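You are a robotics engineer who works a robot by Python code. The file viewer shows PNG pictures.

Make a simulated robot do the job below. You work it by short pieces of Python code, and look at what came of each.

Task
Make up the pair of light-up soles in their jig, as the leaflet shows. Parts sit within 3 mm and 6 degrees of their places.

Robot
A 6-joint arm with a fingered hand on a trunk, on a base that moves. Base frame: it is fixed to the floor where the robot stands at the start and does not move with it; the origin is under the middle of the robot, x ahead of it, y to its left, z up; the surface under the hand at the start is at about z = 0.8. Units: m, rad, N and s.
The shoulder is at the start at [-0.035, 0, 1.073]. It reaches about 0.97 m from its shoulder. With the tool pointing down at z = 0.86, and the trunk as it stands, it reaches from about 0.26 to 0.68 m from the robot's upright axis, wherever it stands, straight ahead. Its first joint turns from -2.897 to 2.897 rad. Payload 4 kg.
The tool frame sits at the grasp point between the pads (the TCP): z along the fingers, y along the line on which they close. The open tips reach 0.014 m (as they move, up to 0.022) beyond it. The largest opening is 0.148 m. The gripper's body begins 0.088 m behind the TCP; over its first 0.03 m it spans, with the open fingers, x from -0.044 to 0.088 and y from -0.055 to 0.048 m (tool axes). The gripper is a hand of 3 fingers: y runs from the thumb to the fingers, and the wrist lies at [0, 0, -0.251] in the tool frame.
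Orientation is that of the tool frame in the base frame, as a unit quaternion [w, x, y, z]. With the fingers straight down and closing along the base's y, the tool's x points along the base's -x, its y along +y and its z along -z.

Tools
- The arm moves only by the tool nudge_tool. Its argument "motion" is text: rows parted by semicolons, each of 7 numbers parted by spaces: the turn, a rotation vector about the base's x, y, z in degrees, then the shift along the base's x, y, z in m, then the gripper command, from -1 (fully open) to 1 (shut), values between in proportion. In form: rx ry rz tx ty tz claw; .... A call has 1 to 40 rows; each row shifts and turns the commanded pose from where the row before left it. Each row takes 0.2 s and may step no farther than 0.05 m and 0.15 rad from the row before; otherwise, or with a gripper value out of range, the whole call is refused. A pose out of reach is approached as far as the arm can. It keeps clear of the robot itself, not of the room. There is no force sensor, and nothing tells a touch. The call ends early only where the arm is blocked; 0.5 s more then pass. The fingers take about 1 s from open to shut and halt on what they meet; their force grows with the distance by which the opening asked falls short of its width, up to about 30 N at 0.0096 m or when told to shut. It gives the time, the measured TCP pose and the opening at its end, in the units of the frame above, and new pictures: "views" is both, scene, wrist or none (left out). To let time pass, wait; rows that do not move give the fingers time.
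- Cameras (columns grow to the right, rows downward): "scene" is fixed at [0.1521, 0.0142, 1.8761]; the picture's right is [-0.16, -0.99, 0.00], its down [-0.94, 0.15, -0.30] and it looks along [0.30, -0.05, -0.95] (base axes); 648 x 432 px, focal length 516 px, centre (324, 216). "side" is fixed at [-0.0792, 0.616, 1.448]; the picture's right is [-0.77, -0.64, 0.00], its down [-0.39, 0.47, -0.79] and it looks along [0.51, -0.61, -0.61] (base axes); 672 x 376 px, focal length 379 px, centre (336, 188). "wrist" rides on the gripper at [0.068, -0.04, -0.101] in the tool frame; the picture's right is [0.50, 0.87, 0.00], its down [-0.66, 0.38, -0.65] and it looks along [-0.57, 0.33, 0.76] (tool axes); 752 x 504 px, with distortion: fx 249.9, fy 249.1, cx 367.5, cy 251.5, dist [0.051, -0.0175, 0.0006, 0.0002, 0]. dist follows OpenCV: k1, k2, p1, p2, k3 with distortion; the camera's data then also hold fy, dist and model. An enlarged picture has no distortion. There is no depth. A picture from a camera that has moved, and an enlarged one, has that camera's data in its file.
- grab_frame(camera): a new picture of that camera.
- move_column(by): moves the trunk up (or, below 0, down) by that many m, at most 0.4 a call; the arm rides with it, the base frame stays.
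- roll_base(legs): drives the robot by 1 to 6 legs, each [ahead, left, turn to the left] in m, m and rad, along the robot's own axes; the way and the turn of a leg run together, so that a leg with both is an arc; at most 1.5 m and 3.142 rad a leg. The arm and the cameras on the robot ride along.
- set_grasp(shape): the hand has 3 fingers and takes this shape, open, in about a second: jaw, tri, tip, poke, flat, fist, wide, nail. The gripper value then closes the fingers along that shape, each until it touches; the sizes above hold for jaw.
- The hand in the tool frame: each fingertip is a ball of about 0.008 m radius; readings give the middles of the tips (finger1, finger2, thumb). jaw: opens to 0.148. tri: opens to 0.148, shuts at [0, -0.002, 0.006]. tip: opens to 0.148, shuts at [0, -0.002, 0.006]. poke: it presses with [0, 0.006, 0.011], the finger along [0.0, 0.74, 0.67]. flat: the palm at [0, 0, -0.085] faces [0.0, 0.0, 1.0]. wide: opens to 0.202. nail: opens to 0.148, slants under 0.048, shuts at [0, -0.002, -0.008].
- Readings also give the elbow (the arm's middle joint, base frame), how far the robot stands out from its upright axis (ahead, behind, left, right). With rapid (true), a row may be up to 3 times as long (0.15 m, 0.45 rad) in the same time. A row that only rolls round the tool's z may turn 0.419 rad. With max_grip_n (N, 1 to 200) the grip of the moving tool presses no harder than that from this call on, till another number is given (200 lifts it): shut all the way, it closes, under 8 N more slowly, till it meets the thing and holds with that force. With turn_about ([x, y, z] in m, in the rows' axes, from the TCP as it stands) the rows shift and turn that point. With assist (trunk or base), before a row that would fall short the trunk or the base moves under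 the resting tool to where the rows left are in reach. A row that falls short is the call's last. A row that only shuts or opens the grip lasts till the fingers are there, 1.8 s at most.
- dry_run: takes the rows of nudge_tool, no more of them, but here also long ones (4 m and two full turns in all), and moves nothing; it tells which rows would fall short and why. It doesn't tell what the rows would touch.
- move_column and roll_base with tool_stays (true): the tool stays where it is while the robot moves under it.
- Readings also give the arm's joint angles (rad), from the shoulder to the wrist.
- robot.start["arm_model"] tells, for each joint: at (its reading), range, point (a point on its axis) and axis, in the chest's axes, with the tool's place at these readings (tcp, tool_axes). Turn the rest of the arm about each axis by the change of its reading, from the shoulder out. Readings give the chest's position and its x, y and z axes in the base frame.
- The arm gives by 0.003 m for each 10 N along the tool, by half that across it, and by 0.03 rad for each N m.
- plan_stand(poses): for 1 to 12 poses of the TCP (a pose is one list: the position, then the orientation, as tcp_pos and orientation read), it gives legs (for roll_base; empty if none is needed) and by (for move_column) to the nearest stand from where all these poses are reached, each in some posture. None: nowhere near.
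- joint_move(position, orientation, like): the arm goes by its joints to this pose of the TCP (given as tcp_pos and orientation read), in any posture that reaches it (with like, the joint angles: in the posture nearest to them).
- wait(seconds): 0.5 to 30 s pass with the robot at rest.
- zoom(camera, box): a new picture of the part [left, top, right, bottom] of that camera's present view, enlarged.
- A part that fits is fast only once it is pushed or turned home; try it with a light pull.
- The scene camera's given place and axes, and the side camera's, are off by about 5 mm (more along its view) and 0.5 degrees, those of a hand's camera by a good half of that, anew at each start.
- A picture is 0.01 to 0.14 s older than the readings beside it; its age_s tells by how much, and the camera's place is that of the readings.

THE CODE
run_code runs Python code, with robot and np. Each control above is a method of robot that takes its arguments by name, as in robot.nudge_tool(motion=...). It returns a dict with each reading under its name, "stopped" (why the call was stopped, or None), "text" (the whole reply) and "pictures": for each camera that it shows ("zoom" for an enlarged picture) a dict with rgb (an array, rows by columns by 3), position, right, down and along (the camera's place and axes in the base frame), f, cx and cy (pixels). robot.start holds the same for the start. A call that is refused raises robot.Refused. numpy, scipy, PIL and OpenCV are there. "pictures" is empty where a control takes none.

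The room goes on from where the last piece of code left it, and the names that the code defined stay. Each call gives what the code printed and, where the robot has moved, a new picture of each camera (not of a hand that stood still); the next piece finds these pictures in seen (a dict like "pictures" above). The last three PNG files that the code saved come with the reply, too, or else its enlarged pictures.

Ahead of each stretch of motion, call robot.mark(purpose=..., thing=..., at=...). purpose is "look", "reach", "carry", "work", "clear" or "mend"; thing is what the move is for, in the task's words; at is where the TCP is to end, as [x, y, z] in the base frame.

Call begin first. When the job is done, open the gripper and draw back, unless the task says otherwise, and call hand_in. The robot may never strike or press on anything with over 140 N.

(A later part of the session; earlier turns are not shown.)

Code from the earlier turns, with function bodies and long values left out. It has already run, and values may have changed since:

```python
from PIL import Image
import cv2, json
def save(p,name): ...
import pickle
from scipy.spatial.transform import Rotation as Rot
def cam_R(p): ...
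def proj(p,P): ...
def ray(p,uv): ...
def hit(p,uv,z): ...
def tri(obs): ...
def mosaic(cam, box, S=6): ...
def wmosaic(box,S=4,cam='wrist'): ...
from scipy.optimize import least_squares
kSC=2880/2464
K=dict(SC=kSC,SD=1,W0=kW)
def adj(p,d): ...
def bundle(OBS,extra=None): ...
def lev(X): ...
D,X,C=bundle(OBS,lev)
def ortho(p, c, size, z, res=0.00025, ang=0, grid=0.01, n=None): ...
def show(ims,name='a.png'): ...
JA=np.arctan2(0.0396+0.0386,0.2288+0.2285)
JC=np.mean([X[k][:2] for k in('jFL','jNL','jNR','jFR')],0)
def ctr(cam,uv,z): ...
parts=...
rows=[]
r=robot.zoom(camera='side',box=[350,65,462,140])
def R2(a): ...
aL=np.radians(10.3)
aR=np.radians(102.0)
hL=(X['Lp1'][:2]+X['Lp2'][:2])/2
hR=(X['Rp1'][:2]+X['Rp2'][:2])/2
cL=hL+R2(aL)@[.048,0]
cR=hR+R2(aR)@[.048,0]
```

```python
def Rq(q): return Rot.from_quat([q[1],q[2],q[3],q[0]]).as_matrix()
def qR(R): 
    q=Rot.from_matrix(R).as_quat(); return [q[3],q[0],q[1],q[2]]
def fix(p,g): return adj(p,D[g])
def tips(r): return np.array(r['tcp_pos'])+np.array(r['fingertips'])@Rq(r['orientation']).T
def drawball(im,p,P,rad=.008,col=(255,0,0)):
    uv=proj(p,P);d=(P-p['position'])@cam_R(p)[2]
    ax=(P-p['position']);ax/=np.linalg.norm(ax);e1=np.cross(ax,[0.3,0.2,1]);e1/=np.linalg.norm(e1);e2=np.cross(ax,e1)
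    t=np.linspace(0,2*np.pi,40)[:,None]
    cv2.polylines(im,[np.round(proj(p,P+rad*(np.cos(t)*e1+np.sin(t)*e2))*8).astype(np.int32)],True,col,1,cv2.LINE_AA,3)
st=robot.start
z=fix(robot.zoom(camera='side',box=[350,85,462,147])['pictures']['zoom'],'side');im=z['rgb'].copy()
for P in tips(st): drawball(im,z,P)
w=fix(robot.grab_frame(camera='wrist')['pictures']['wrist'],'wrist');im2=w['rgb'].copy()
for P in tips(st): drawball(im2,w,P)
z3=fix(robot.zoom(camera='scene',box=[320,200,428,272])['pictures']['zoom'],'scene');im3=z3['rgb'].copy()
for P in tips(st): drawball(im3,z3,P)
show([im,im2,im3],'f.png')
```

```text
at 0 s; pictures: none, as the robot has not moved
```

View /workdir/runs/start0/f.png

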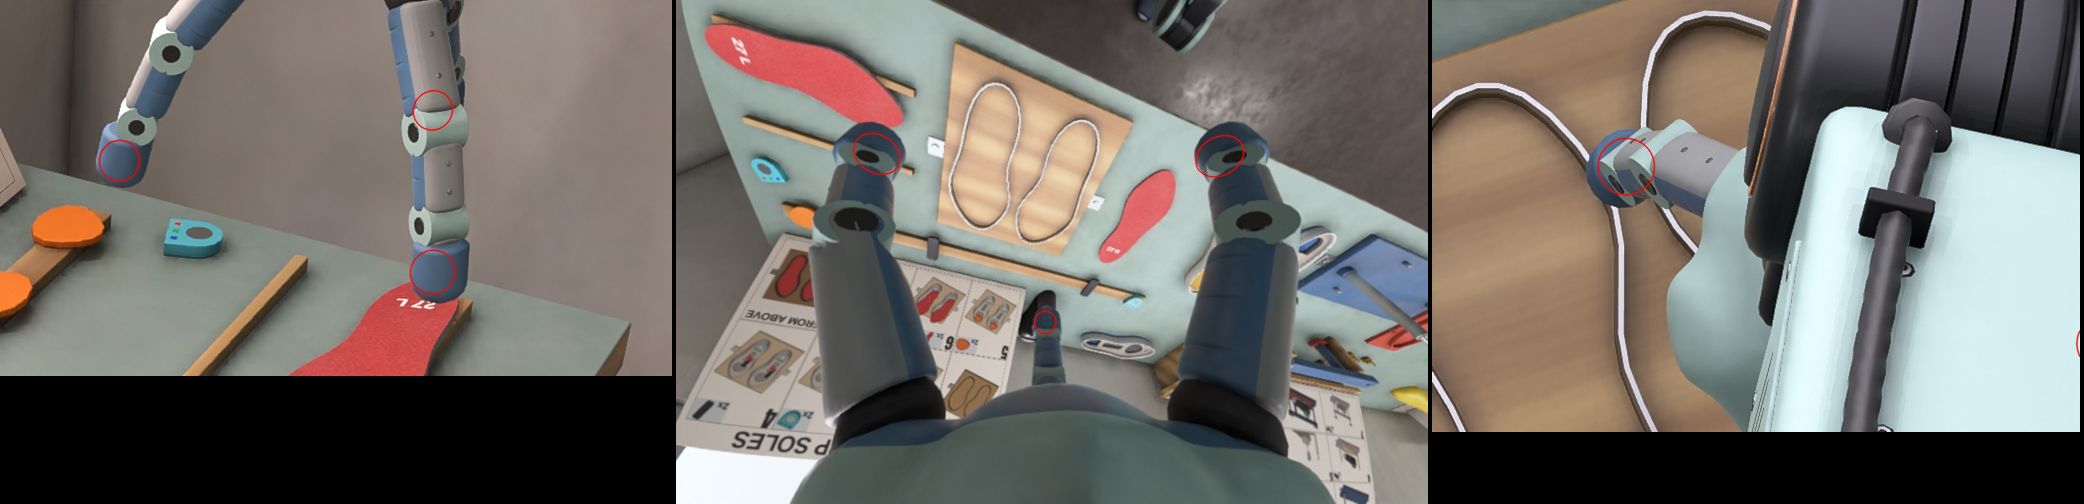

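```python
ZT=.7965
def J(P): 
    P=np.asarray(P); return (P[...,:2]-JC)@R2(JA)
def fromJ(a,b): return JC+R2(JA)@[a,b]
for cam,uv in[('SC',(8,288)),('SC',(500,142)),('SC',(960,6)),('SD',(62,738)),('SD',(300,582)),('SD',(560,410)),('W0',(1780,1384)),('W0',(1450,1325))]:
    P=ctr(cam,uv,ZT);print(cam,P,J(P))
print('R sole',J(cR))
z=robot.zoom(camera='side',box=[0,0,340,250])['pictures']['zoom'];save(z,'a.png');zsd=fix(z,'side')
z=robot.zoom(camera='scene',box=[0,0,340,226])['pictures']['zoom'];save(z,'b.png');zsc=fix(z,'scene')
def Rtool(psi,tilt=None):
    y=np.array([np.cos(psi),np.sin(psi),0]);zz=np.array([0,0,-1.]);R=np.c_[np.cross(y,zz),y,zz]
    if tilt is not None: R=Rot.from_rotvec(tilt).as_matrix()@R
    return R
for nm,P,psi in[('L',[.32,.385,.8215],100),('R',[.707,.295,.8215],12),('p2',[.627,-.361,.815],0),('m2',[.571,-.409,.81],0),('heelL',[.332,-.067,.83],70),('heelR',[.35,-.17,.83],70),('insL',[.44,-.36,.81],10)]:
    print(nm,robot.plan_stand(poses=[list(P)+qR(Rtool(np.radians(psi)))])['text'])
```

```text
SC [0.7303 0.4805 0.7965] [0.4198 0.5239]
SC [0.7685 0.259  0.7965] [0.4202 0.2992]
SC [0.8054 0.0441 0.7965] [0.4203 0.0811]
SD [0.7472 0.3956 0.7965] [0.4222 0.4374]
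SD [0.7635 0.274  0.7965] [0.4177 0.3149]
SD [0.7859 0.114  0.7965] [0.4128 0.1533]
W0 [0.7295 0.4806 0.7965] [0.4191 0.5242]
W0 [0.782  0.211  0.7965] [0.4254 0.2497]
R sole [0.3482 0.3593]
L legs: []
by: 0.0
R legs: [[0.15, 0.225, 0.0]]
by: -0.1
p2 legs: [[0.15, -0.15, 0.0]]
by: 0.0
m2 legs: [[0.15, -0.075, 0.0]]
by: 0.0
heelL legs: []
by: 0.0
heelR legs: []
by: 0.0
insL legs: [[0.075, 0.0, 0.0]]
by: 0.0
at 0 s; pictures: scene, wrist, side, a.png, b.png
```

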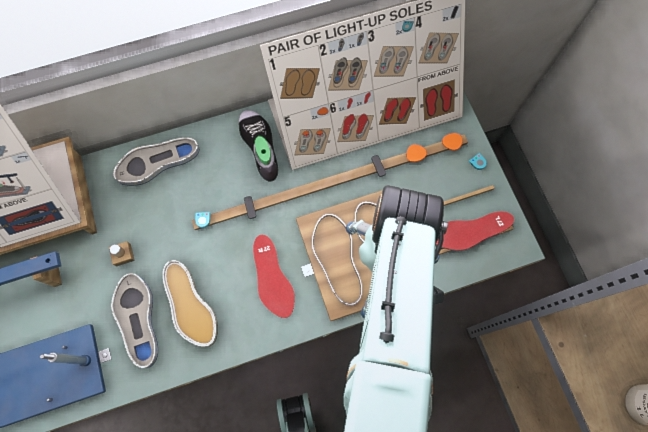

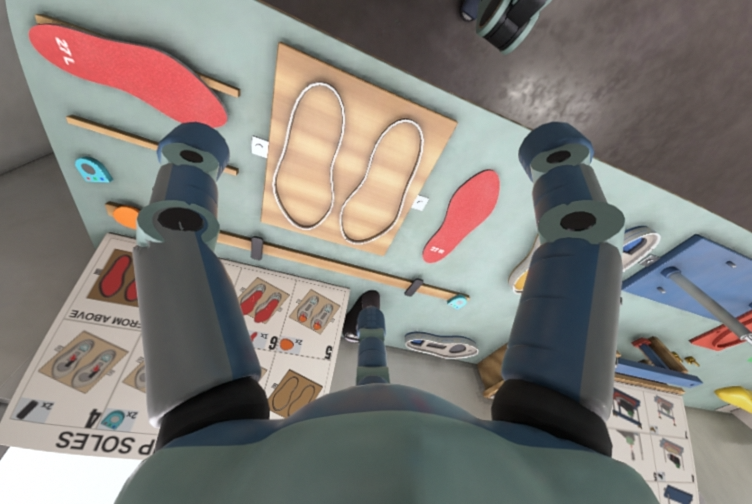

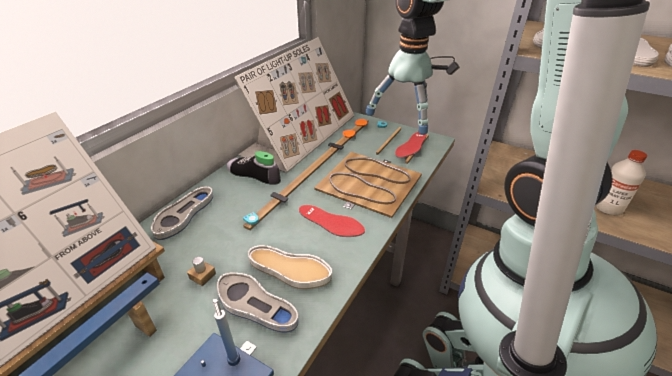

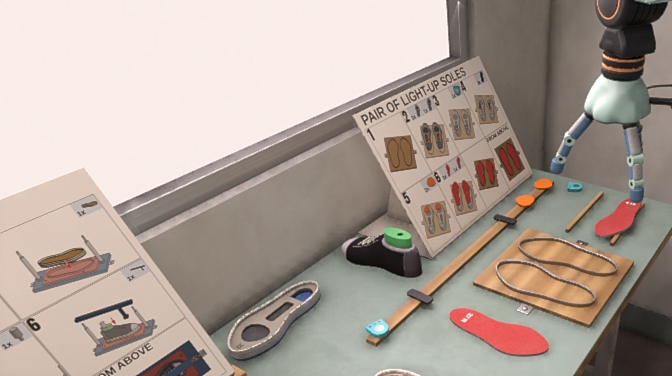

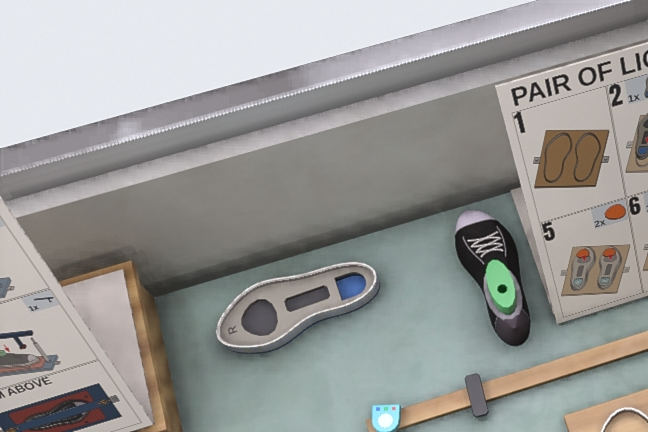

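```python
sd=fix(robot.grab_frame(camera='side')['pictures']['side'],'side')
for uv in[(460,290),(470,262),(490,250),(505,180),(530,120),(465,330),(655,320),(640,285),(607,180)]:
    d=ray(sd,uv);p=sd['position'];t=-(p[:2]@d[:2])/(d[:2]@d[:2]);P=p+t*d;print(uv,P,np.linalg.norm(P[:2]))
def az_line(p,uv):
    d=ray(p,uv);o=p['position'];return np.array([J(o)[0],o[2]]),np.array([(d[:2]@R2(JA))[0],d[2]])
for a,b in[((140,245),(18,216)),((357,148),(500,85))]:
    o1,d1=az_line(zsd,a);o2,d2=az_line(zsc,b);t=np.linalg.solve(np.c_[d1,-d2],o2-o1);print('sill',o1+t[0]*d1)
print('robot in jig frame',J([0,0,0]))
print('table front',J(X['tNR']),J(ctr('SC',(445,1487),ZT)))
z=robot.zoom(camera='side',box=[340,150,672,376])['pictures']['zoom'];save(z,'a.png')
z=robot.zoom(camera='scene',box=[220,250,560,432])['pictures']['zoom'];save(z,'b.png')
z=robot.zoom(camera='wrist',box=[380,0,680,150])['pictures']['zoom'];save(z,'c.png')
```

```text
(460, 290) [0.0554 0.0123 0.7284] 0.05673720320245254
(470, 262) [0.0534 0.0117 0.8252] 0.05469925061826787
(490, 250) [0.0253 0.0043 0.8757] 0.025635949538117115
(505, 180) [0.0404 0.0079 1.0478] 0.04114213671469993
(530, 120) [0.0341 0.0063 1.1674] 0.034703572452193875
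(465, 330) [0.0174 0.0027 0.5924] 0.01766024178620321
(655, 320) [-0.2304  0.0634  0.9511] 0.23898036844075501
(640, 285) [-0.1959  0.04    0.981 ] 0.1999083333084172
(607, 180) [-0.095   0.0025  1.1093] 0.09506952115901421
sill [0.4358 0.9936]
sill [0.4608 0.9514]
robot in jig frame [-0.381   0.1734]
table front [-0.1376 -0.3738] [-0.1374  0.4578]
at 0 s; pictures: a.png, b.png, c.png
```

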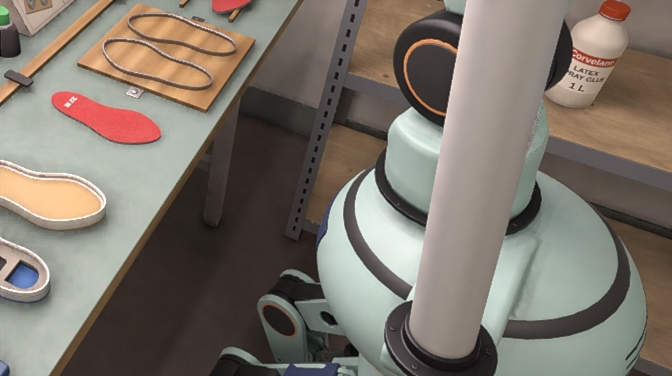

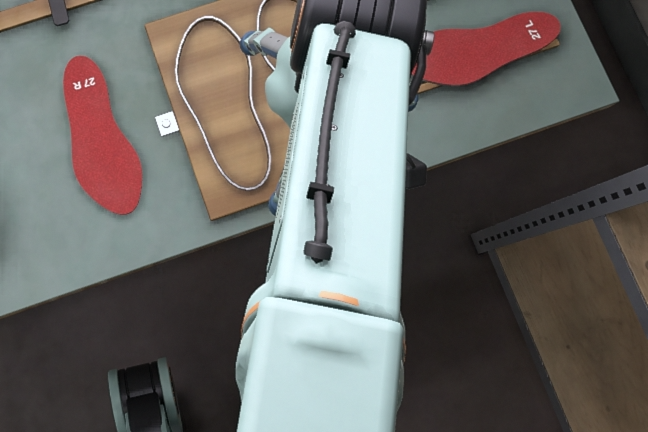

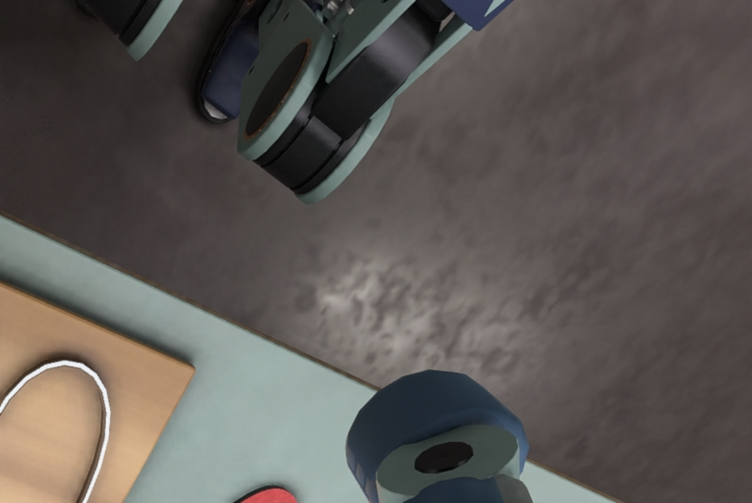

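```python
def rowtxt(rows): return '; '.join(' '.join('%.5f'%v for v in r) for r in rows)
def yaw_of(R): return np.arctan2(R[1,1],R[0,1])
def dry(Ps,start=None):
    st=start or robot.start
    p=np.array(st['tcp_pos']);psi=yaw_of(Rq(st['orientation']));rows=[]
    for P,ps in Ps:
        rows.append([0,0,ps-np.degrees(psi),*(np.array(P)-p),0]);p=np.array(P);psi=np.radians(ps)
    return robot.dry_run(motion=rowtxt(rows))
for S in[(.09,.02),(.11,.03),(.10,.05)]:
    print('stand',S)
    for nm,P,psi in[('L',[.32,.385,.8215],100),('R',[.707,.295,.8215],12),('Rup',[.707,.295,.90],12),('p2',[.627,-.361,.815],0),('m2',[.571,-.409,.81],0),('heelL',[.334,-.066,.83],70),('heelL',[.334,-.066,.83],-50),('heelR',[.35,-.17,.83],70),('insL',[.44,-.36,.81],10)]:
        print(nm,dry([(np.array(P)-[*S,0],psi)])['text'].replace('\n',' | '))
```

```text
stand (0.09, 0.02)
L every row is in reach | fingertips at the last pose, as now bent (base frame): [[0.154, 0.392, 0.816], [0.293, 0.417, 0.816], [0.245, 0.283, 0.816]]
R every row is in reach | fingertips at the last pose, as now bent (base frame): [[0.643, 0.352, 0.816], [0.672, 0.213, 0.816], [0.537, 0.257, 0.816]]
Rup every row is in reach | fingertips at the last pose, as now bent (base frame): [[0.643, 0.352, 0.895], [0.672, 0.213, 0.895], [0.537, 0.257, 0.895]]
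p2 every row is in reach | fingertips at the last pose, as now bent (base frame): [[0.579, -0.311, 0.81], [0.579, -0.453, 0.81], [0.456, -0.382, 0.81]]
m2 every row is in reach | fingertips at the last pose, as now bent (base frame): [[0.523, -0.359, 0.805], [0.523, -0.501, 0.805], [0.4, -0.43, 0.805]]
heelL every row is in reach | fingertips at the last pose, as now bent (base frame): [[0.192, -0.024, 0.825], [0.325, -0.073, 0.825], [0.217, -0.164, 0.825]]
heelL every row is in reach | fingertips at the last pose, as now bent (base frame): [[0.325, -0.073, 0.825], [0.217, -0.164, 0.825], [0.192, -0.024, 0.825]]
heelR every row is in reach | fingertips at the last pose, as now bent (base frame): [[0.208, -0.128, 0.825], [0.341, -0.177, 0.825], [0.233, -0.268, 0.825]]
insL every row is in reach | fingertips at the last pose, as now bent (base frame): [[0.379, -0.304, 0.805], [0.403, -0.444, 0.805], [0.27, -0.395, 0.805]]
stand (0.11, 0.03)
L every row is in reach | fingertips at the last pose, as now bent (base frame): [[0.134, 0.382, 0.816], [0.273, 0.407, 0.816], [0.225, 0.273, 0.816]]
R every row is in reach | fingertips at the last pose, as now bent (base frame): [[0.623, 0.342, 0.816], [0.652, 0.203, 0.816], [0.517, 0.247, 0.816]]
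Rup every row is in reach | fingertips at the last pose, as now bent (base frame): [[0.623, 0.342, 0.895], [0.652, 0.203, 0.895], [0.517, 0.247, 0.895]]
p2 every row is in reach | fingertips at the last pose, as now bent (base frame): [[0.559, -0.321, 0.81], [0.559, -0.463, 0.81], [0.436, -0.392, 0.81]]
m2 every row is in reach | fingertips at the last pose, as now bent (base frame): [[0.503, -0.369, 0.805], [0.503, -0.511, 0.805], [0.38, -0.44, 0.805]]
heelL every row is in reach | fingertips at the last pose, as now bent (base frame): [[0.172, -0.034, 0.825], [0.305, -0.083, 0.825], [0.197, -0.174, 0.825]]
heelL every row is in reach | fingertips at the last pose, as now bent (base frame): [[0.305, -0.083, 0.825], [0.197, -0.174, 0.825], [0.172, -0.034, 0.825]]
heelR every row is in reach | fingertips at the last pose, as now bent (base frame): [[0.188, -0.138, 0.825], [0.321, -0.187, 0.825], [0.213, -0.278, 0.825]]
insL every row is in reach | fingertips at the last pose, as now bent (base frame): [[0.359, -0.314, 0.805], [0.383, -0.454, 0.805], [0.25, -0.405, 0.805]]
stand (0.1, 0.05)
L every row is in reach | fingertips at the last pose, as now bent (base frame): [[0.144, 0.362, 0.816], [0.283, 0.387, 0.816], [0.235, 0.253, 0.816]]
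R every row is in reach | fingertips at the last pose, as now bent (base frame): [[0.633, 0.322, 0.816], [0.662, 0.183, 0.816], [0.527, 0.227, 0.816]]
Rup every row is in reach | fingertips at the last pose, as now bent (base frame): [[0.633, 0.322, 0.895], [0.662, 0.183, 0.895], [0.527, 0.227, 0.895]]
p2 every row is in reach | fingertips at the last pose, as now bent (base frame): [[0.569, -0.341, 0.81], [0.569, -0.483, 0.81], [0.446, -0.412, 0.81]]
m2 every row is in reach | fingertips at the last pose, as now bent (base frame): [[0.513, -0.389, 0.805], [0.513, -0.531, 0.805], [0.39, -0.46, 0.805]]
heelL every row is in reach | fingertips at the last pose, as now bent (base frame): [[0.182, -0.054, 0.825], [0.315, -0.103, 0.825], [0.207, -0.194, 0.825]]
heelL every row is in reach | fingertips at the last pose, as now bent (base frame): [[0.315, -0.103, 0.825], [0.207, -0.194, 0.825], [0.182, -0.054, 0.825]]
heelR every row is in reach | fingertips at the last pose, as now bent (base frame): [[0.198, -0.158, 0.825], [0.331, -0.207, 0.825], [0.223, -0.298, 0.825]]
insL every row is in reach | fingertips at the last pose, as now bent (base frame): [[0.369, -0.334, 0.805], [0.393, -0.474, 0.805], [0.26, -0.425, 0.805]]
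at 0 s; pictures: scene, wrist, side
```

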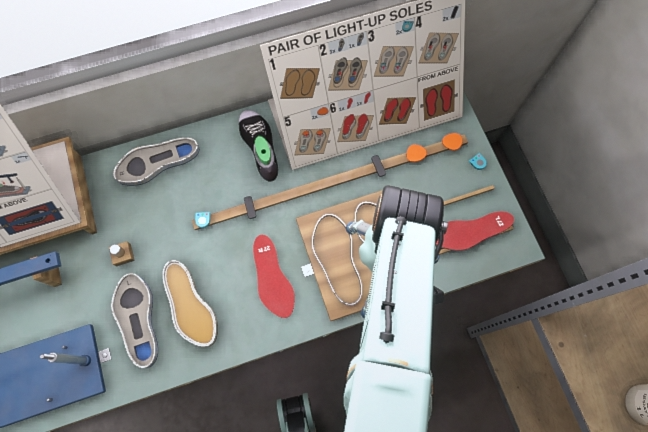

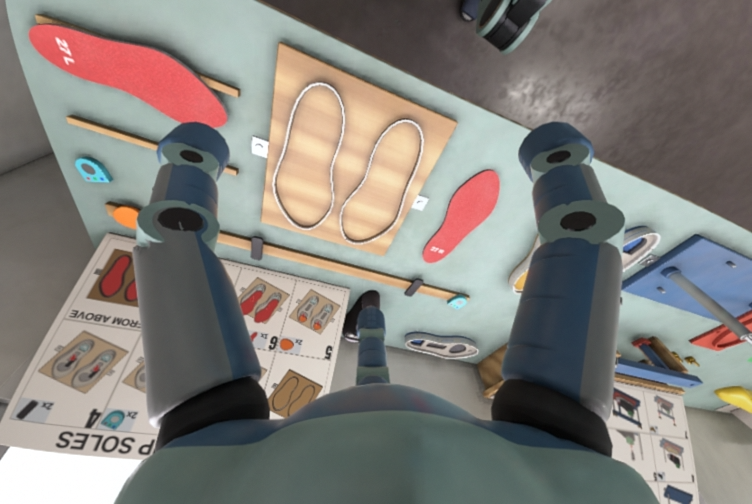

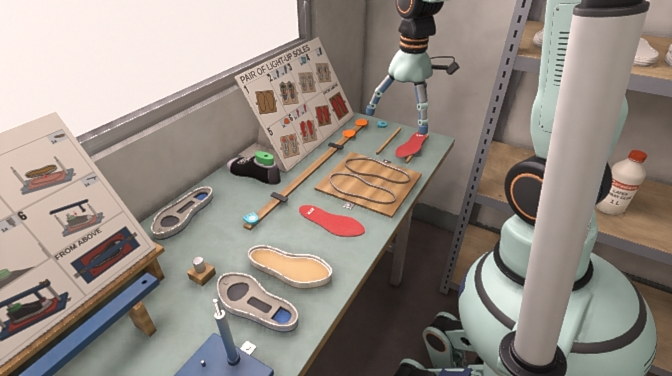

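```python
from scipy.ndimage import map_coordinates, gaussian_filter1d
def T4(P,R): T=np.eye(4);T[:3,:3]=R;T[:3,3]=P;return T
def Tyaw(x,y,z,a): return T4([x,y,z],Rot.from_euler('z',a).as_matrix())
def ap(T,P): return np.asarray(P)@T[:3,:3].T+T[:3,3]
def samp(poly,step=.0015,z=0.,h=0.,sgn=1,feat='lum',trim=0.0):
    # closed polygon (m, ccw). returns edge set; feature is high inside if sgn=+1
    poly=np.asarray(poly,float)
    if np.sum(poly[:,0]*np.roll(poly[:,1],-1)-poly[:,1]*np.roll(poly[:,0],-1))<0: poly=poly[::-1]
    P=[];N=[]
    for a,b in zip(poly,np.roll(poly,-1,0)):
        L=np.linalg.norm(b-a);n=max(1,int(round(L/step)));t=(b-a)/L
        for k in range(n): P.append(a+(b-a)*(k+.5)/n);N.append([t[1],-t[0],0])
    P=np.c_[np.array(P),np.full(len(P),z)]
    return dict(P=P,N=np.array(N),h=h,sgn=sgn,feat=feat)
def featimg(p,name):
    key='_f'+name
    if key not in p:
        im=p['rgb'].astype(np.float32);r,g,b=im[...,0],im[...,1],im[...,2];s=r+g+b+30
        f={'lum':lambda:np.log(s)*0.5,'red':lambda:(r-g)/s*3,'orange':lambda:(r-b)/s*2,'cyan':lambda:((g+b)/2-r)/s*4,
           'blue':lambda:(b-r)/s*3,'white':lambda:np.log(im.min(-1)+15)*.6}[name]()
        p[key]=cv2.GaussianBlur(f,(0,0),1.0)
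    return p[key]
def edgepts(e,T,p):
    P=ap(T,e['P']);N=e['N']@T[:3,:3].T;Pl=e['P'].copy()
    if e['h']:
        vis=((p['position']-P)*N).sum(1)>0;Pl[vis,2]-=e['h']
    return Pl
def fit(views,model,T,dof=(0,1,5),ranges=(.004,.002,.001,.0007),thr=.03,verbose=True,prior=None):
    T=T.copy();dof=list(dof)
    def mv(T,x):
        d=np.zeros(6);d[dof]=x;T2=T.copy();T2[:3,:3]=Rot.from_rotvec(d[3:]).as_matrix()@T[:3,:3];T2[:3,3]+=d[:3];return T2
    for rg in ranges:
        data=[]
        for p in views:
            H,W=p['rgb'].shape[:2]
            for e in model:
                Pl=edgepts(e,T,p);P=ap(T,Pl);N=e['N']@T[:3,:3].T;Tg=np.cross(T[:3,2],N)
                uv=proj(p,P);tg=proj(p,P+Tg*1e-4)-uv;tg/=np.linalg.norm(tg,axis=1,keepdims=True);n=np.c_[tg[:,1],-tg[:,0]]
                sc=((proj(p,P+N*1e-4)-uv)*n).sum(1)/1e-4;n*=np.sign(sc)[:,None];sc=np.abs(sc)
                pxm=p['f']/((P-p['position'])@cam_R(p)[2])
                s=np.linspace(-1,1,41);half=np.maximum(rg*pxm,2.5)
                q=uv[:,None]+n[:,None]*(s[None,:,None]*half[:,None,None])-.5
                F=featimg(p,e['feat']);dl=np.maximum(1.2,.00012*pxm)[:,None,None]
                qa=q-n[:,None]*dl;qb=q+n[:,None]*dl
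                g=(map_coordinates(F,[qa[...,1],qa[...,0]],order=1,mode='nearest')-map_coordinates(F,[qb[...,1],qb[...,0]],order=1,mode='nearest'))
                g=g*e['sgn'] if e['sgn'] else np.abs(g)
                k=np.argmax(g*np.exp(-s**2/2),1);i=np.arange(len(k));kk=np.clip(k,1,39)
                a,b,c=g[i,kk-1],g[i,kk],g[i,kk+1];off=np.clip((a-c)/(2*(a-2*b+c)-1e-9),-1,1)
                ok=(g[i,k]>thr)&(k>0)&(k<40)&(uv[:,0]>3)&(uv[:,0]<W-3)&(uv[:,1]>3)&(uv[:,1]<H-3)
                if 'mask' in p:
                    ok&=~p['mask'][np.clip(uv[:,1].astype(int),0,H-1),np.clip(uv[:,0].astype(int),0,W-1)]
                m=uv+n*((s[kk]+off*.05)*half)[:,None]
                data.append((p,Pl[ok],m[ok],n[ok],pxm[ok]))
        def res(x):
            T2=mv(T,x);return np.concatenate([((proj(p,ap(T2,Pl))-m)*n).sum(1)/w for p,Pl,m,n,w in data if len(Pl)])*1000
        s_=least_squares(res,np.zeros(len(dof)),loss='cauchy',f_scale=max(.2,rg*250),x_scale=[.001 if d<3 else .02 for d in dof]);T=mv(T,s_.x)
    r=s_.fun
    if verbose: print('fit n=%d med|r|=%.2fmm inl=%.2f'%(len(r),np.median(np.abs(r)),np.mean(np.abs(r)<.4)),pose_s(T))
    return T
def pose_s(T):
    return 'p=%s yaw=%.2f tilt=(%.1f,%.1f)'%(np.round(T[:3,3],4),np.degrees(np.arctan2(T[1,0],T[0,0])),np.degrees(np.arcsin(T[0,2])),np.degrees(np.arcsin(T[1,2])))
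def overlay(p,items,margin=40,maxw=800,crop=True):
    pts=[(proj(p,ap(T,edgepts(e,T,p))),col) for model,T,col in items for e in model]
    allp=np.vstack([a for a,c in pts]);H,W=p['rgb'].shape[:2]
    l,t=np.maximum(allp.min(0)-margin,0).astype(int);r,b=np.minimum(allp.max(0)+margin,[W,H]).astype(int)
    if not crop: l,t,r,b=0,0,W,H
    im=np.ascontiguousarray(p['rgb'][t:b,l:r]);s=maxw/max(im.shape[:2]);im=cv2.resize(im,None,fx=s,fy=s,interpolation=cv2.INTER_CUBIC)
    for a,col in pts:
        for u in a: cv2.circle(im,tuple(np.round(((u-[l,t])*s-.5)*8).astype(int)),8,col,-1,cv2.LINE_AA,3)
    return im
def contour_ortho(p,c,size,z,ang,feat,th,res=.0002,n=None,inv=False):
    im=ortho(p,c,size,z,res=res,ang=ang,grid=0,n=n);F=featimg(dict(rgb=im),feat);m=((F>th)^inv).astype(np.uint8)
    cs,_=cv2.findContours(m,cv2.RETR_EXTERNAL,cv2.CHAIN_APPROX_NONE);h,w=m.shape
    cs=[q for q in cs if cv2.pointPolygonTest(q,(w/2,h/2),False)>0];q=max(cs,key=cv2.contourArea)[:,0].astype(float)
    q=gaussian_filter1d(q,10,axis=0,mode='wrap')[::10]
    return np.c_[(h/2-q[:,1]-.5)*res,(w/2-q[:,0]-.5)*res]
mir=lambda P:(np.asarray(P)*[1,-1])[::-1]
def sym(half): half=np.array(half,float);return np.vstack([half,[q for q in mir(half) if abs(q[1])>1e-9]])/1000
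HEEL=sym([(17,15.9),(-1.2,15.9),(-7.3,14.7),(-12.4,11.25),(-15.9,6.1),(-17.1,0)])
SHK=sym([(26.4,6.1),(23,9.5),(-23,9.5),(-26.4,6.1)])
PADP=sym([(21.3,0),(19.2,8.3),(13.4,15.7),(4.8,21.8),(-4.6,24.4),(-13.2,21.6),(-19.2,12.7),(-21.3,0)])
pk=lambda poly:[samp(poly,sgn=-1,feat='lum')]
for nm,c,a,s in(('L',cL,aL,1),('R',cR,aR,-1)):
    Th=fit([C['SC'],C['SD']],pk(HEEL),Tyaw(*(c+R2(a)@[-.065,0]),.8148,a),dof=(0,1,2,5),ranges=(.0015,.001,.0007))
    Ts=fit([C['SC'],C['SD']],pk(SHK),Tyaw(*(c+R2(a)@[-.0105,.002*s]),.8148,a),dof=(0,1,2,5),ranges=(.0015,.001,.0007))
    Tp=fit([C['SC'],C['SD']],pk(PADP),Tyaw(*(c+R2(a)@[.049,-.002*s]),.8148,a),dof=(0,1,2,5),ranges=(.0015,.001,.0007))
    am=np.mean([np.arctan2(T[1,0],T[0,0]) for T in(Th,Ts,Ts,Tp)])
    print(nm,np.degrees(am),(Ts[:2,3]-Th[:2,3])@R2(am)*1000,(Tp[:2,3]-Th[:2,3])@R2(am)*1000)
print(tri([(sd,np.array([130+512/6,100+1203/6])),(fix(robot.start['pictures']['scene'],'scene'),np.array([43,356.]))]))
print(tri([(C['SD'],np.array([816,334.])),(C['SC'],np.array([942,264.])*kSC)]))
print(tri([(C['SD'],np.array([407,962.])),(C['SC'],np.array([178,766.])*kSC)]))
```

```text
fit n=154 med|r|=0.06mm inl=1.00 p=[0.2703 0.3572 0.8149] yaw=10.65 tilt=(0.0,0.0)
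fit n=180 med|r|=0.05mm inl=1.00 p=[0.3234 0.3692 0.8148] yaw=10.58 tilt=(0.0,0.0)
fit n=192 med|r|=0.08mm inl=1.00 p=[0.3826 0.3763 0.8149] yaw=10.64 tilt=(0.0,0.0)
L 10.611837974278188 [54.3102  1.9707] [113.7849  -1.9723]
fit n=154 med|r|=0.10mm inl=1.00 p=[0.7012 0.2427 0.8149] yaw=102.31 tilt=(0.0,0.0)
fit n=180 med|r|=0.12mm inl=0.98 p=[0.691  0.2961 0.8153] yaw=102.45 tilt=(0.0,0.0)
fit n=192 med|r|=0.16mm inl=0.96 p=[0.6746 0.3533 0.8149] yaw=102.30 tilt=(0.0,0.0)
R 102.37928615039183 [54.2991 -1.521 ] [113.6982   2.3183]
(array([0.2722, 0.4702, 0.981 ]), [array([0.08, 0.02]), array([-0.05, -0.05])])
(array([0.6369, 0.0641, 0.879 ]), [array([-0.12, -0.04]), array([0.11, 0.12])])
(array([0.4807, 0.3937, 0.8499]), [array([0.2 , 0.06]), array([-0.16, -0.14])])
at 0 s; pictures: none, as the robot has not moved
```

```python
def shift(e,d): e=dict(e);e['P']=e['P']+np.r_[d,0][:3];return e
def pockets(s): return [shift(pk(HEEL)[0],[-.065,0]),shift(pk(SHK)[0],[-.0107,.0018*s]),shift(pk(PADP)[0],[.04875,-.0021*s])]
TL=fit([C['SC'],C['SD']],pockets(1),Tyaw(*cL,.8149,np.radians(10.6)),dof=(0,1,2,5),ranges=(.0015,.001,.0007))
TR=fit([C['SC'],C['SD']],pockets(-1),Tyaw(*cR,.8149,np.radians(102.3)),dof=(0,1,2,5),ranges=(.0015,.001,.0007))
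yawT=lambda T:np.arctan2(T[1,0],T[0,0])
im=ortho(C['SC'],TL[:2,3],(.22,.11),.8215,ang=yawT(TL),grid=0,res=.0002);F=featimg(dict(rgb=im),'white');print(np.percentile(F,[50,80,90,93,95,97,99]))
RIM=contour_ortho(C['SC'],TL[:2,3],(.22,.11),.8215,yawT(TL),'white',3.24)
print(RIM.min(0),RIM.max(0))
INS=contour_ortho(C['SC'],ctr('SC',(985,905),.801)[:2],(.22,.11),.801,np.radians(190),'red',.35)
cI=ctr('SC',(985,905),.801)[:2];print(INS.min(0),INS.max(0))
import matplotlib;matplotlib.use('Agg');import matplotlib.pyplot as plt
plt.figure(figsize=(14,7));plt.plot(*RIM.T*1000);plt.plot(*(mir(INS)).T*1000);plt.axis('equal');plt.grid();plt.savefig('g.png')
```

```text
fit n=526 med|r|=0.07mm inl=1.00 p=[0.3342 0.3693 0.8149] yaw=10.68 tilt=(0.0,0.0)
fit n=526 med|r|=0.14mm inl=0.99 p=[0.6872 0.3062 0.815 ] yaw=102.46 tilt=(0.0,0.0)
[3.0589 3.1294 3.1726 3.1791 3.1924 3.2932 3.3386]
[-0.0957 -0.0407] [0.0981 0.0386]
[-0.0951 -0.0375] [0.0923 0.0341]
Traceback (most recent call last):
  File "code17", line 12, in <module>
    import matplotlib;matplotlib.use('Agg');import matplotlib.pyplot as plt
    ^^^^^^^^^^^^^^^^^
ModuleNotFoundError: No module named 'matplotlib'
at 0 s; pictures: none, as the robot has not moved
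```

```python
from scipy.spatial import cKDTree
def icp_off(src,dst,x0=(0,0,0,0)):
    # src ~ rigid(dst offset by d). returns x=(tx,ty,ang,d) taking src into the dst frame
    e=samp(dst,step=.0004);tr=cKDTree(e['P'][:,:2])
    def f(x):
        q=src@R2(x[2]).T+x[:2];i=tr.query(q)[1];return (((q-e['P'][i,:2])*e['N'][i,:2]).sum(1)-x[3])*1000
    s=least_squares(f,x0,x_scale=[.001,.001,.02,.001],loss='soft_l1',f_scale=.3,diff_step=None);print('icp',s.x*[1000,1000,57.3,1000],np.std(s.fun));return s.x
def offs(poly,d):
    poly=np.asarray(poly)
    if np.sum(poly[:,0]*np.roll(poly[:,1],-1)-poly[:,1]*np.roll(poly[:,0],-1))<0: poly=poly[::-1]
    t=np.roll(poly,-1,0)-np.roll(poly,1,0);t/=np.linalg.norm(t,axis=1,keepdims=True);return poly+d*np.c_[t[:,1],-t[:,0]]
x=icp_off(mir(INS),RIM,(0,0,0,-.003));INSL=mir(INS)@R2(x[2]).T+x[:2]
# jig rims
JT={}
for nm,s in(('L',1),('R',-1)):
    rim=RIM if s>0 else mir(RIM)
    T0=Tyaw(*fromJ(0,.0505*s),.8155,JA)
    mod=[samp(offs(rim,.0042),sgn=1,feat='white',step=.003),samp(offs(rim,.0022),sgn=-1,feat='white',step=.003)]
    JT[nm]=fit([C['W0']]+([C['SC']] if s>0 else []),mod,T0,dof=(0,1,2,5) if s>0 else (0,1,5),ranges=(.002,.001,.0007));print(J(JT[nm][:3,3]))
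    JT[nm+'m']=mod
insm=lambda s:[samp(INSL if s>0 else mir(INSL),feat='red',step=.003)]
TIR=fit([C['SC'],C['SD'],C['W0']],insm(-1),Tyaw(*cI,.801,np.radians(190)),dof=(0,1,2,5),ranges=(.006,.003,.001,.0007),thr=.05)
c0=ctr('SD',(1685,270),.807);print(c0)
TIL=fit([C['SC'],C['SD'],C['W0']],insm(1),Tyaw(c0[0],c0[1],.807,np.radians(100)),dof=(0,1,2,5),ranges=(.015,.01,.006),thr=.05)
TIL=fit([C['SC'],C['SD'],C['W0']],insm(1),TIL,dof=range(6),ranges=(.006,.004,.003,.001,.0007),thr=.05)
show([overlay(C[c],[(insm(1),TIL,(0,255,0))],maxw=600) for c in('SC','SD','W0')]+[overlay(C['W0'],[(JT[n+'m'],JT[n],(255,0,0)) for n in 'LR'],maxw=900)],'g.png')
```

```text
icp [ 2.765  -0.9859 -2.6921 -3.5552] 0.09258928616599943
fit n=835 med|r|=0.19mm inl=0.85 p=[ 0.3954 -0.0563  0.8167] yaw=9.72 tilt=(0.0,0.0)
[-0.0008  0.0513]
fit n=424 med|r|=0.10mm inl=1.00 p=[ 0.4133 -0.158   0.8155] yaw=9.54 tilt=(0.0,0.0)
[-0.0003 -0.0519]
fit n=606 med|r|=0.08mm inl=1.00 p=[0.3867 0.0871 0.8039] yaw=-172.73 tilt=(0.0,0.0)
[ 0.4166 -0.3501  0.807 ]
fit n=540 med|r|=1.20mm inl=0.13 p=[ 0.4174 -0.3625  0.8027] yaw=99.69 tilt=(0.0,0.0)
fit n=537 med|r|=0.08mm inl=0.99 p=[ 0.4151 -0.3598  0.8096] yaw=100.08 tilt=(10.2,1.7)
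at 0 s; pictures: none, as the robot has not moved
```

View /workdir/runs/start0/g.png

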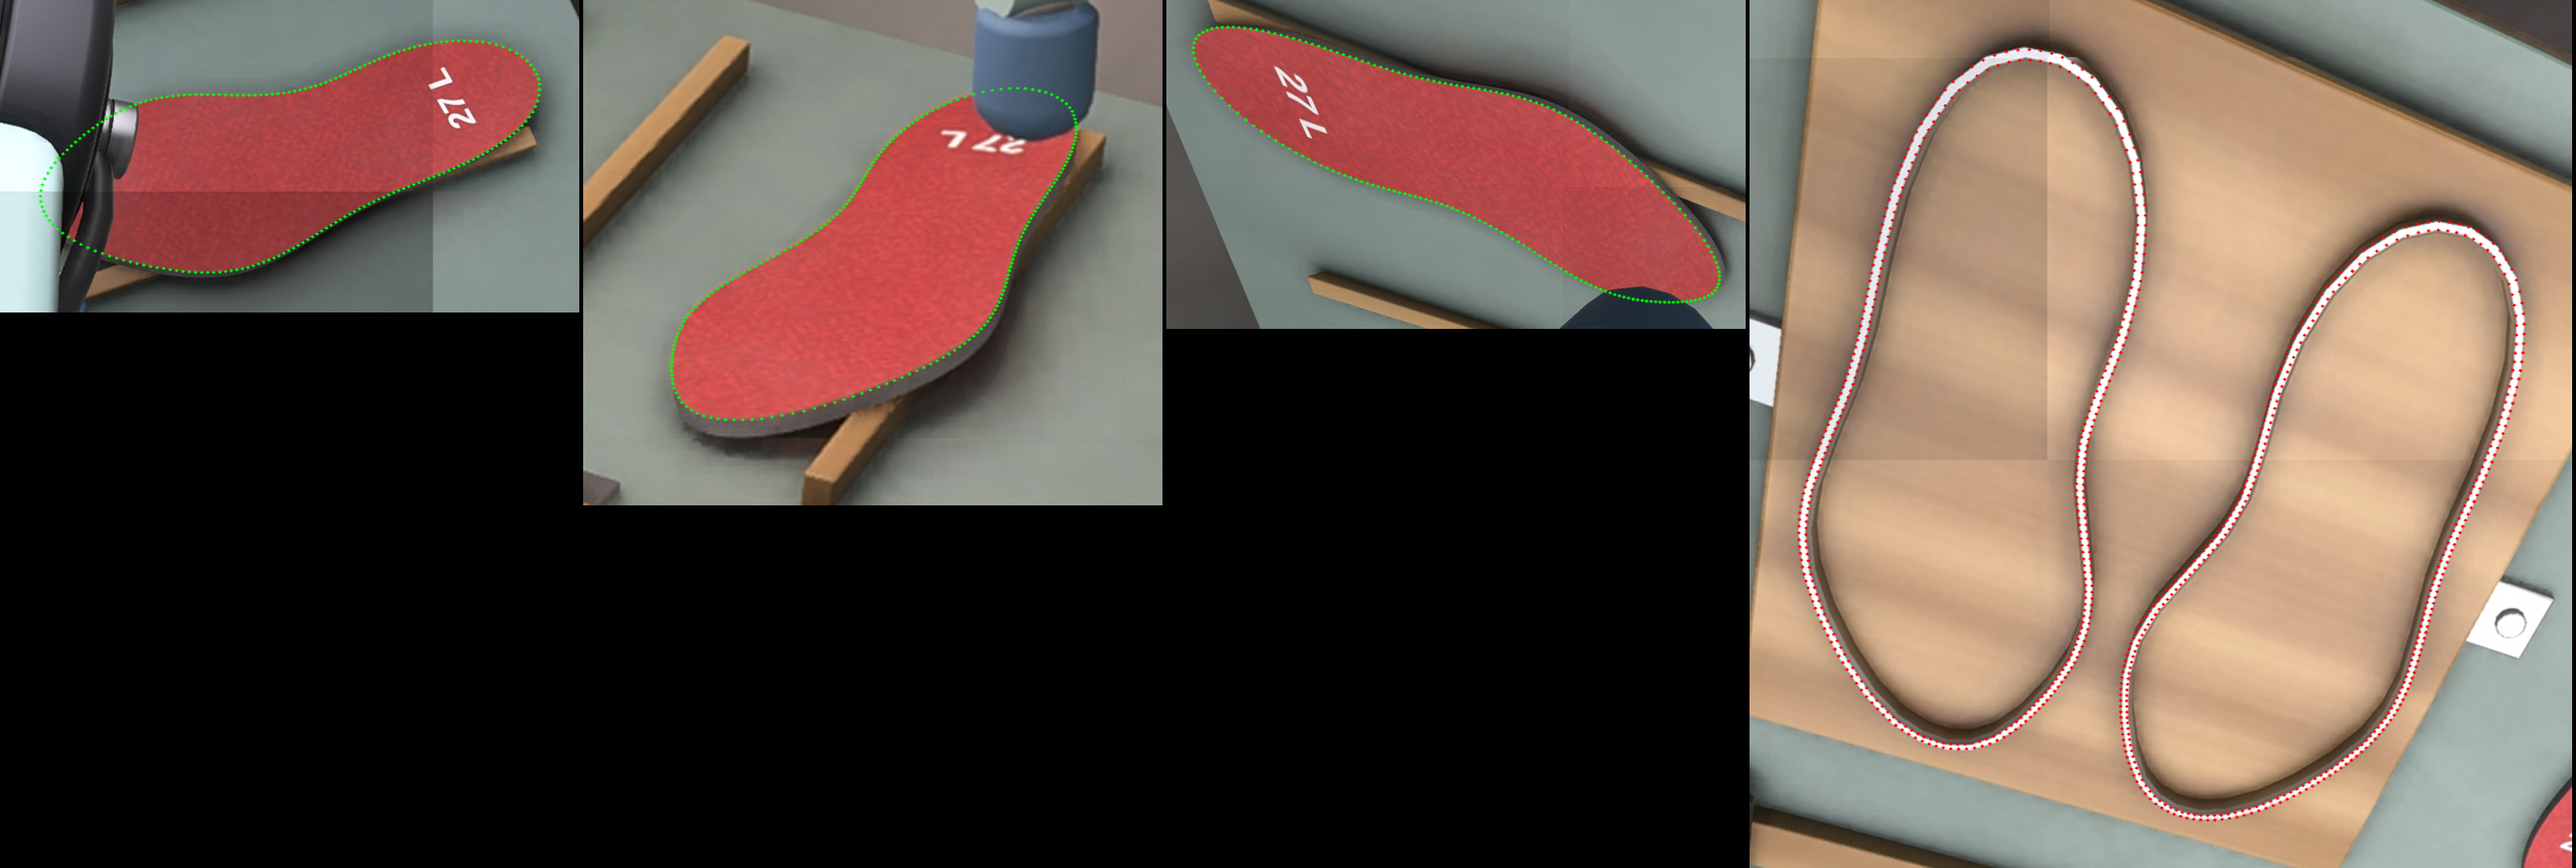

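```python
pickle.dump(dict(D=D,X=X,TL=TL,TR=TR,TIL=TIL,TIR=TIR,JT=JT,RIM=RIM,INSL=INSL),open('m1.pkl','wb'))
robot.mark(purpose='reach',thing='left sole',at=[.4245,-.076,1.042])
r=robot.roll_base(legs=[[0.10,0.04,0]]);print(r['text'])
for c in('scene','side','wrist'):
    p=robot.grab_frame(camera=c)['pictures'][c];print(c,{a:b for a,b in p.items() if a!='rgb'})
```

```text
time: 1.7
tcp_pos: [0.4247, -0.0783, 1.043]
orientation: [0.0, 0.0, 1.0, 0.001]
opening: 0.1481
shape: jaw
fingertips: [[0.0712, 0.0415, 0.0051], [-0.0715, 0.0407, 0.006], [0.0002, -0.0826, 0.0065]]
joint angles: [0.353, -0.087, 0.0, 2.054, 0.068, 1.018, -1.957]
elbow: [0.1326, 0.0392, 1.442]
trunk travel left (down, up): [-0.225, 0.092]
robot x, y, heading: [0.0998, 0.0395, 0.0]
stands out: [0.407, 0.303, 0.345, 0.26]
chest position: [0.0349, 0.0397, 1.0781]
chest axes: [[0.9857, 0.0, -0.1683], [0.0, 1.0, 0.0001], [0.1683, -0.0001, 0.9857]]
scene {'position': array([0.1521, 0.0142, 1.8761]), 'right': array([-0.1592, -0.9872,  0.    ]), 'down': array([-0.9409,  0.1517, -0.3028]), 'along': array([ 0.299 , -0.0482, -0.9531]), 'f': 515.9, 'cx': 324.0, 'cy': 216.0, 'age_s': 0.068}
side {'position': array([-0.0792,  0.616 ,  1.448 ]), 'right': array([-0.7659, -0.643 ,  0.    ]), 'down': array([-0.3936,  0.4689, -0.7907]), 'along': array([ 0.5084, -0.6056, -0.6122]), 'f': 379.4, 'cx': 336.0, 'cy': 188.0, 'age_s': 0.08}
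wrist {'position': array([ 0.3555, -0.1181,  1.1445]), 'right': array([-0.4998,  0.8661, -0.0003]), 'down': array([0.6553, 0.3783, 0.6539]), 'along': array([ 0.5665,  0.3266, -0.7566]), 'f': 249.9, 'cx': 367.5, 'cy': 251.5, 'fy': 249.1, 'dist': array([ 0.051 , -0.0175,  0.0006,  0.0002,  0.    ]), 'model': 'radial', 'age_s': 0.064}
at 2 s; pictures: scene, wrist, side
```

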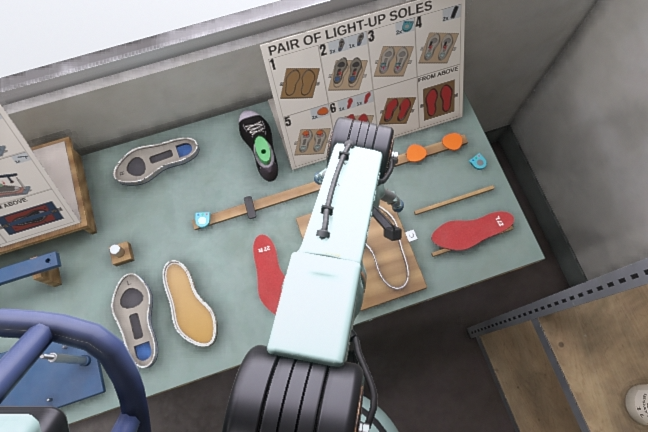

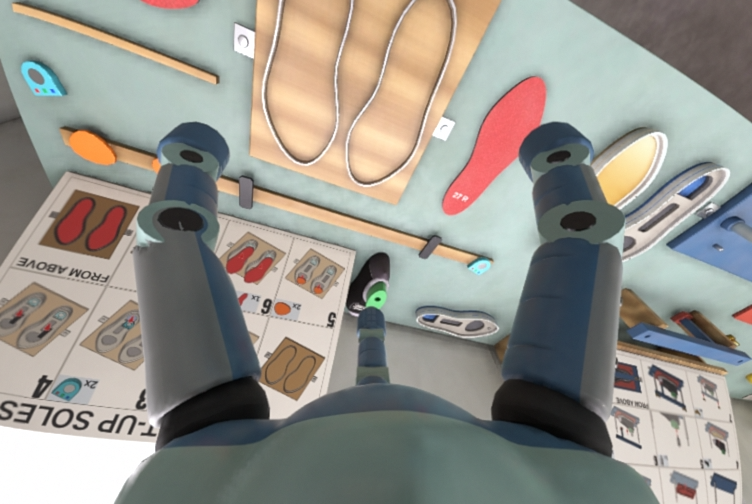

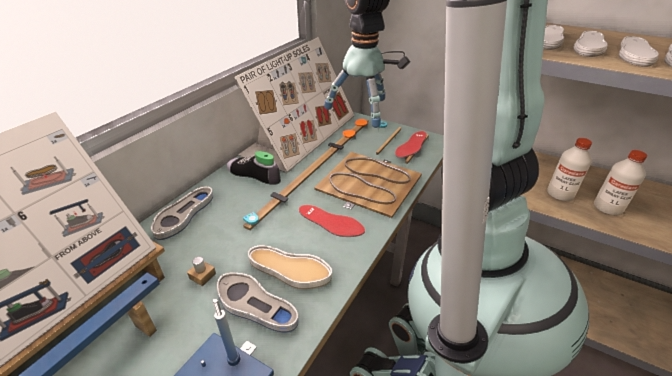

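```python
from scipy.interpolate import PchipInterpolator
S=dict(p=np.array(r['tcp_pos']),R=Rq(r['orientation']),g=-1.0,last=r,psi=np.degrees(yaw_of(Rq(r['orientation']))),tilt=np.zeros(3))
def g_of(op): return float(np.clip(1-2*op/.148,-1,1))
def brief(r):
    R=Rq(r['orientation'])
    print('t=%.1f tcp=%s psi=%.2f ztilt=%s open=%.4f stopped=%s | cmd=%s psi=%.2f'%(r['time'],np.array(r['tcp_pos']),np.degrees(yaw_of(R)),np.round(np.degrees(R[:2,2]),2),r['opening'],r['stopped'],S['p'],S['psi']))
    print('  tips',r['fingertips'],'j',r['joint angles'],'chest',r['chest position'])
def plan(wps,v=.04,w=7.5,vend=None,minrows=1):
    # wps: list of dict(p,psi(deg),g,tilt(deg rotvec)); smooth path with eased ends
    cur=np.r_[S['p'],S['psi'],S['tilt'],S['g']];K_=[cur]
    for q in wps:
        k=K_[-1].copy()
        if 'p' in q:k[:3]=q['p']
        if 'd' in q:k[:3]+=q['d']
        if 'psi' in q:k[3]=q['psi']
        if 'tilt' in q:k[4:7]=q['tilt']
        if 'g' in q:k[7]=q['g']
        K_.append(k)
    K_=np.array(K_);dK=np.diff(K_,axis=0)
    vs=np.array([q.get('v',v) for q in wps])
    dur=np.maximum.reduce([np.linalg.norm(dK[:,:3],axis=1)/vs,np.linalg.norm(dK[:,3:7],axis=1)/w,np.full(len(dK),.3)])
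    t=np.r_[0,np.cumsum(dur)];f=PchipInterpolator(t,K_) if len(K_)>2 else (lambda s:K_[0]+np.outer(s/t[-1],dK[0]))
    n=max(minrows,int(np.ceil(t[-1]))+(2 if t[-1]>3 else 0))
    while True:
        wgt=np.ones(n)
        if n>4: wgt[[0,-1]]=.35;wgt[[1,-2]]=.8
        Q=f(np.r_[0,np.cumsum(wgt)]/wgt.sum()*t[-1]);Q[-1]=K_[-1]
        Rs=[Rtool(np.radians(q[3]),np.radians(q[4:7])) for q in Q]
        rows=[np.r_[np.degrees(Rot.from_matrix(Rs[i+1]@Rs[i].T).as_rotvec()),Q[i+1,:3]-Q[i,:3],np.clip(Q[i+1,7],-1,1)] for i in range(n)]
        if all(np.linalg.norm(q[:3])<8.5 and np.linalg.norm(q[3:6])<.0495 for q in rows):break
        n+=1
    return rows,K_[-1]
def go(wps,v=.04,w=7.5,minrows=1,hold=0,**kw):
    rows,end=plan(wps,v,w,minrows=minrows);rows+= [np.r_[np.zeros(6),rows[-1][6]]]*hold
    for i in range(0,len(rows),40):
        r=robot.nudge_tool(motion=rowtxt(rows[i:i+40]),**kw)
        if r['stopped']:break
    S.update(p=end[:3].copy(),psi=end[3],tilt=end[4:7].copy(),g=end[7],last=r)
    brief(r)
    if r['stopped']: print(r['text'])
    return r
def grip(g,**kw):
    r=robot.nudge_tool(motion=rowtxt([[0,0,0,0,0,0,g]]),**kw);S.update(g=g,last=r);brief(r);return r
FD=np.radians([60,-60,180])   # finger1, finger2, thumb: direction from psi
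def contacts(poly,c,psi,rad=.008):
    e=samp(poly,step=.0003);P=e['P'][:,:2]-c;out=[]
    for a in psi+FD:
        u=np.array([np.cos(a),np.sin(a)]);al=P@u;la=P@[-u[1],u[0]];m=np.abs(la)<rad
        rr=al[m]+np.sqrt(rad**2-la[m]**2);i=np.argmax(rr);n=(u*rr[i]-P[m][i])/rad
        out.append((rr[i],np.degrees(np.arcsin(np.clip(u[0]*n[1]-u[1]*n[0],-1,1)))))
    return np.array(out)
def balance(poly,psi,c0):
    f=lambda c:np.diff(contacts(poly,c,psi)[:,0])*1000
    c=least_squares(f,np.array(c0)+1e-6,x_scale=.001,diff_step=None).x;return c,contacts(poly,c,psi)
for ps in(94,95,96,97,98,99):
    c,k=balance(RIM,np.radians(ps),[-.012,.015]);print(ps,c*1000,k[:,0]*1000,k[:,1])
```

```text
94 [ 7.5093 13.5174] [53.9907 53.9907 53.9907] [-61.523   38.7705 -26.2136]
95 [ 3.3248 14.3245] [53.5477 53.5477 53.5477] [-61.1687  41.5563 -26.0978]
96 [-1.8903 15.1389] [52.7883 52.7883 52.7883] [-59.7423  47.4228 -25.5151]
97 [-10.3945  15.8262] [51.0882 51.0882 51.0882] [-59.5619  55.513  -22.8329]
98 [-35.1983  12.9232] [46.9425 46.9425 46.9425] [-46.682   65.1601  -2.627 ]
99 [-41.8268  11.2305] [45.9945 45.9945 45.9945] [-40.566   61.1584  -3.386 ]
at 2 s; pictures: none, as the robot has not moved
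```

```python
def balance_a(poly,a,b0,ps0):
    f=lambda x:np.diff(contacts(poly,np.array([a,x[0]/1000]),np.radians(x[1]))[:,0])*1000
    x=least_squares(f,[b0,ps0],diff_step=1e-3).x;c=np.array([a,x[0]/1000]);return c,x[1],contacts(poly,c,np.radians(x[1]))
for a in(-.01,-.015,-.02,-.025):
    c,ps,k=balance_a(RIM,a,15,97);print(c*1000,ps,k[:,0]*1000,k[:,1])
gc,gps,k=balance_a(RIM,-.017,15,97);gr=k[0,0]
PL=ap(TL,[*gc,0]);psiL=np.degrees(yawT(TL))+gps;print(PL,psiL,gr)
robot.mark(purpose='reach',thing='left sole',at=[PL[0],PL[1],.822])
r=go([dict(p=[.37,.25,.985],psi=102,g=g_of(.112)),dict(p=[PL[0],PL[1],.89],psi=psiL,g=g_of(2*(gr+.011-.008)))])
```

```text
[-10.      15.8134] 96.97182941139891 [51.1746 51.1746 51.1746] [-59.8154  54.1589 -22.1039]
[-15.      15.8286] 97.22827484847465 [50.067 50.067 50.067] [-57.5116  58.1465 -16.4797]
[-20.     15.519] 97.37388010249957 [49.1097 49.1097 49.1097] [-54.3604  63.0274 -11.449 ]
[-25.      14.9207] 97.45850814907064 [48.2731 48.2731 48.2731] [-52.5621  64.986   -6.6771]
[0.3146 0.3817 0.8149] 107.96881597712627 0.04966133935324934
t=5.0 tcp=[0.316  0.3829 0.8897] psi=107.61 ztilt=[ 0.15 -0.21] open=0.1059 stopped=None | cmd=[0.3146 0.3817 0.89  ] psi=107.97
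  tips [[0.0518, 0.0304, 0.0067], [-0.052, 0.0302, 0.0059], [0.0, -0.0608, 0.0061]] j [-0.972, 0.333, 0.0, 2.082, -0.241, 0.644, -0.719] chest [0.0357, 0.0398, 1.078]
at 5 s; pictures: scene, wrist, side
```

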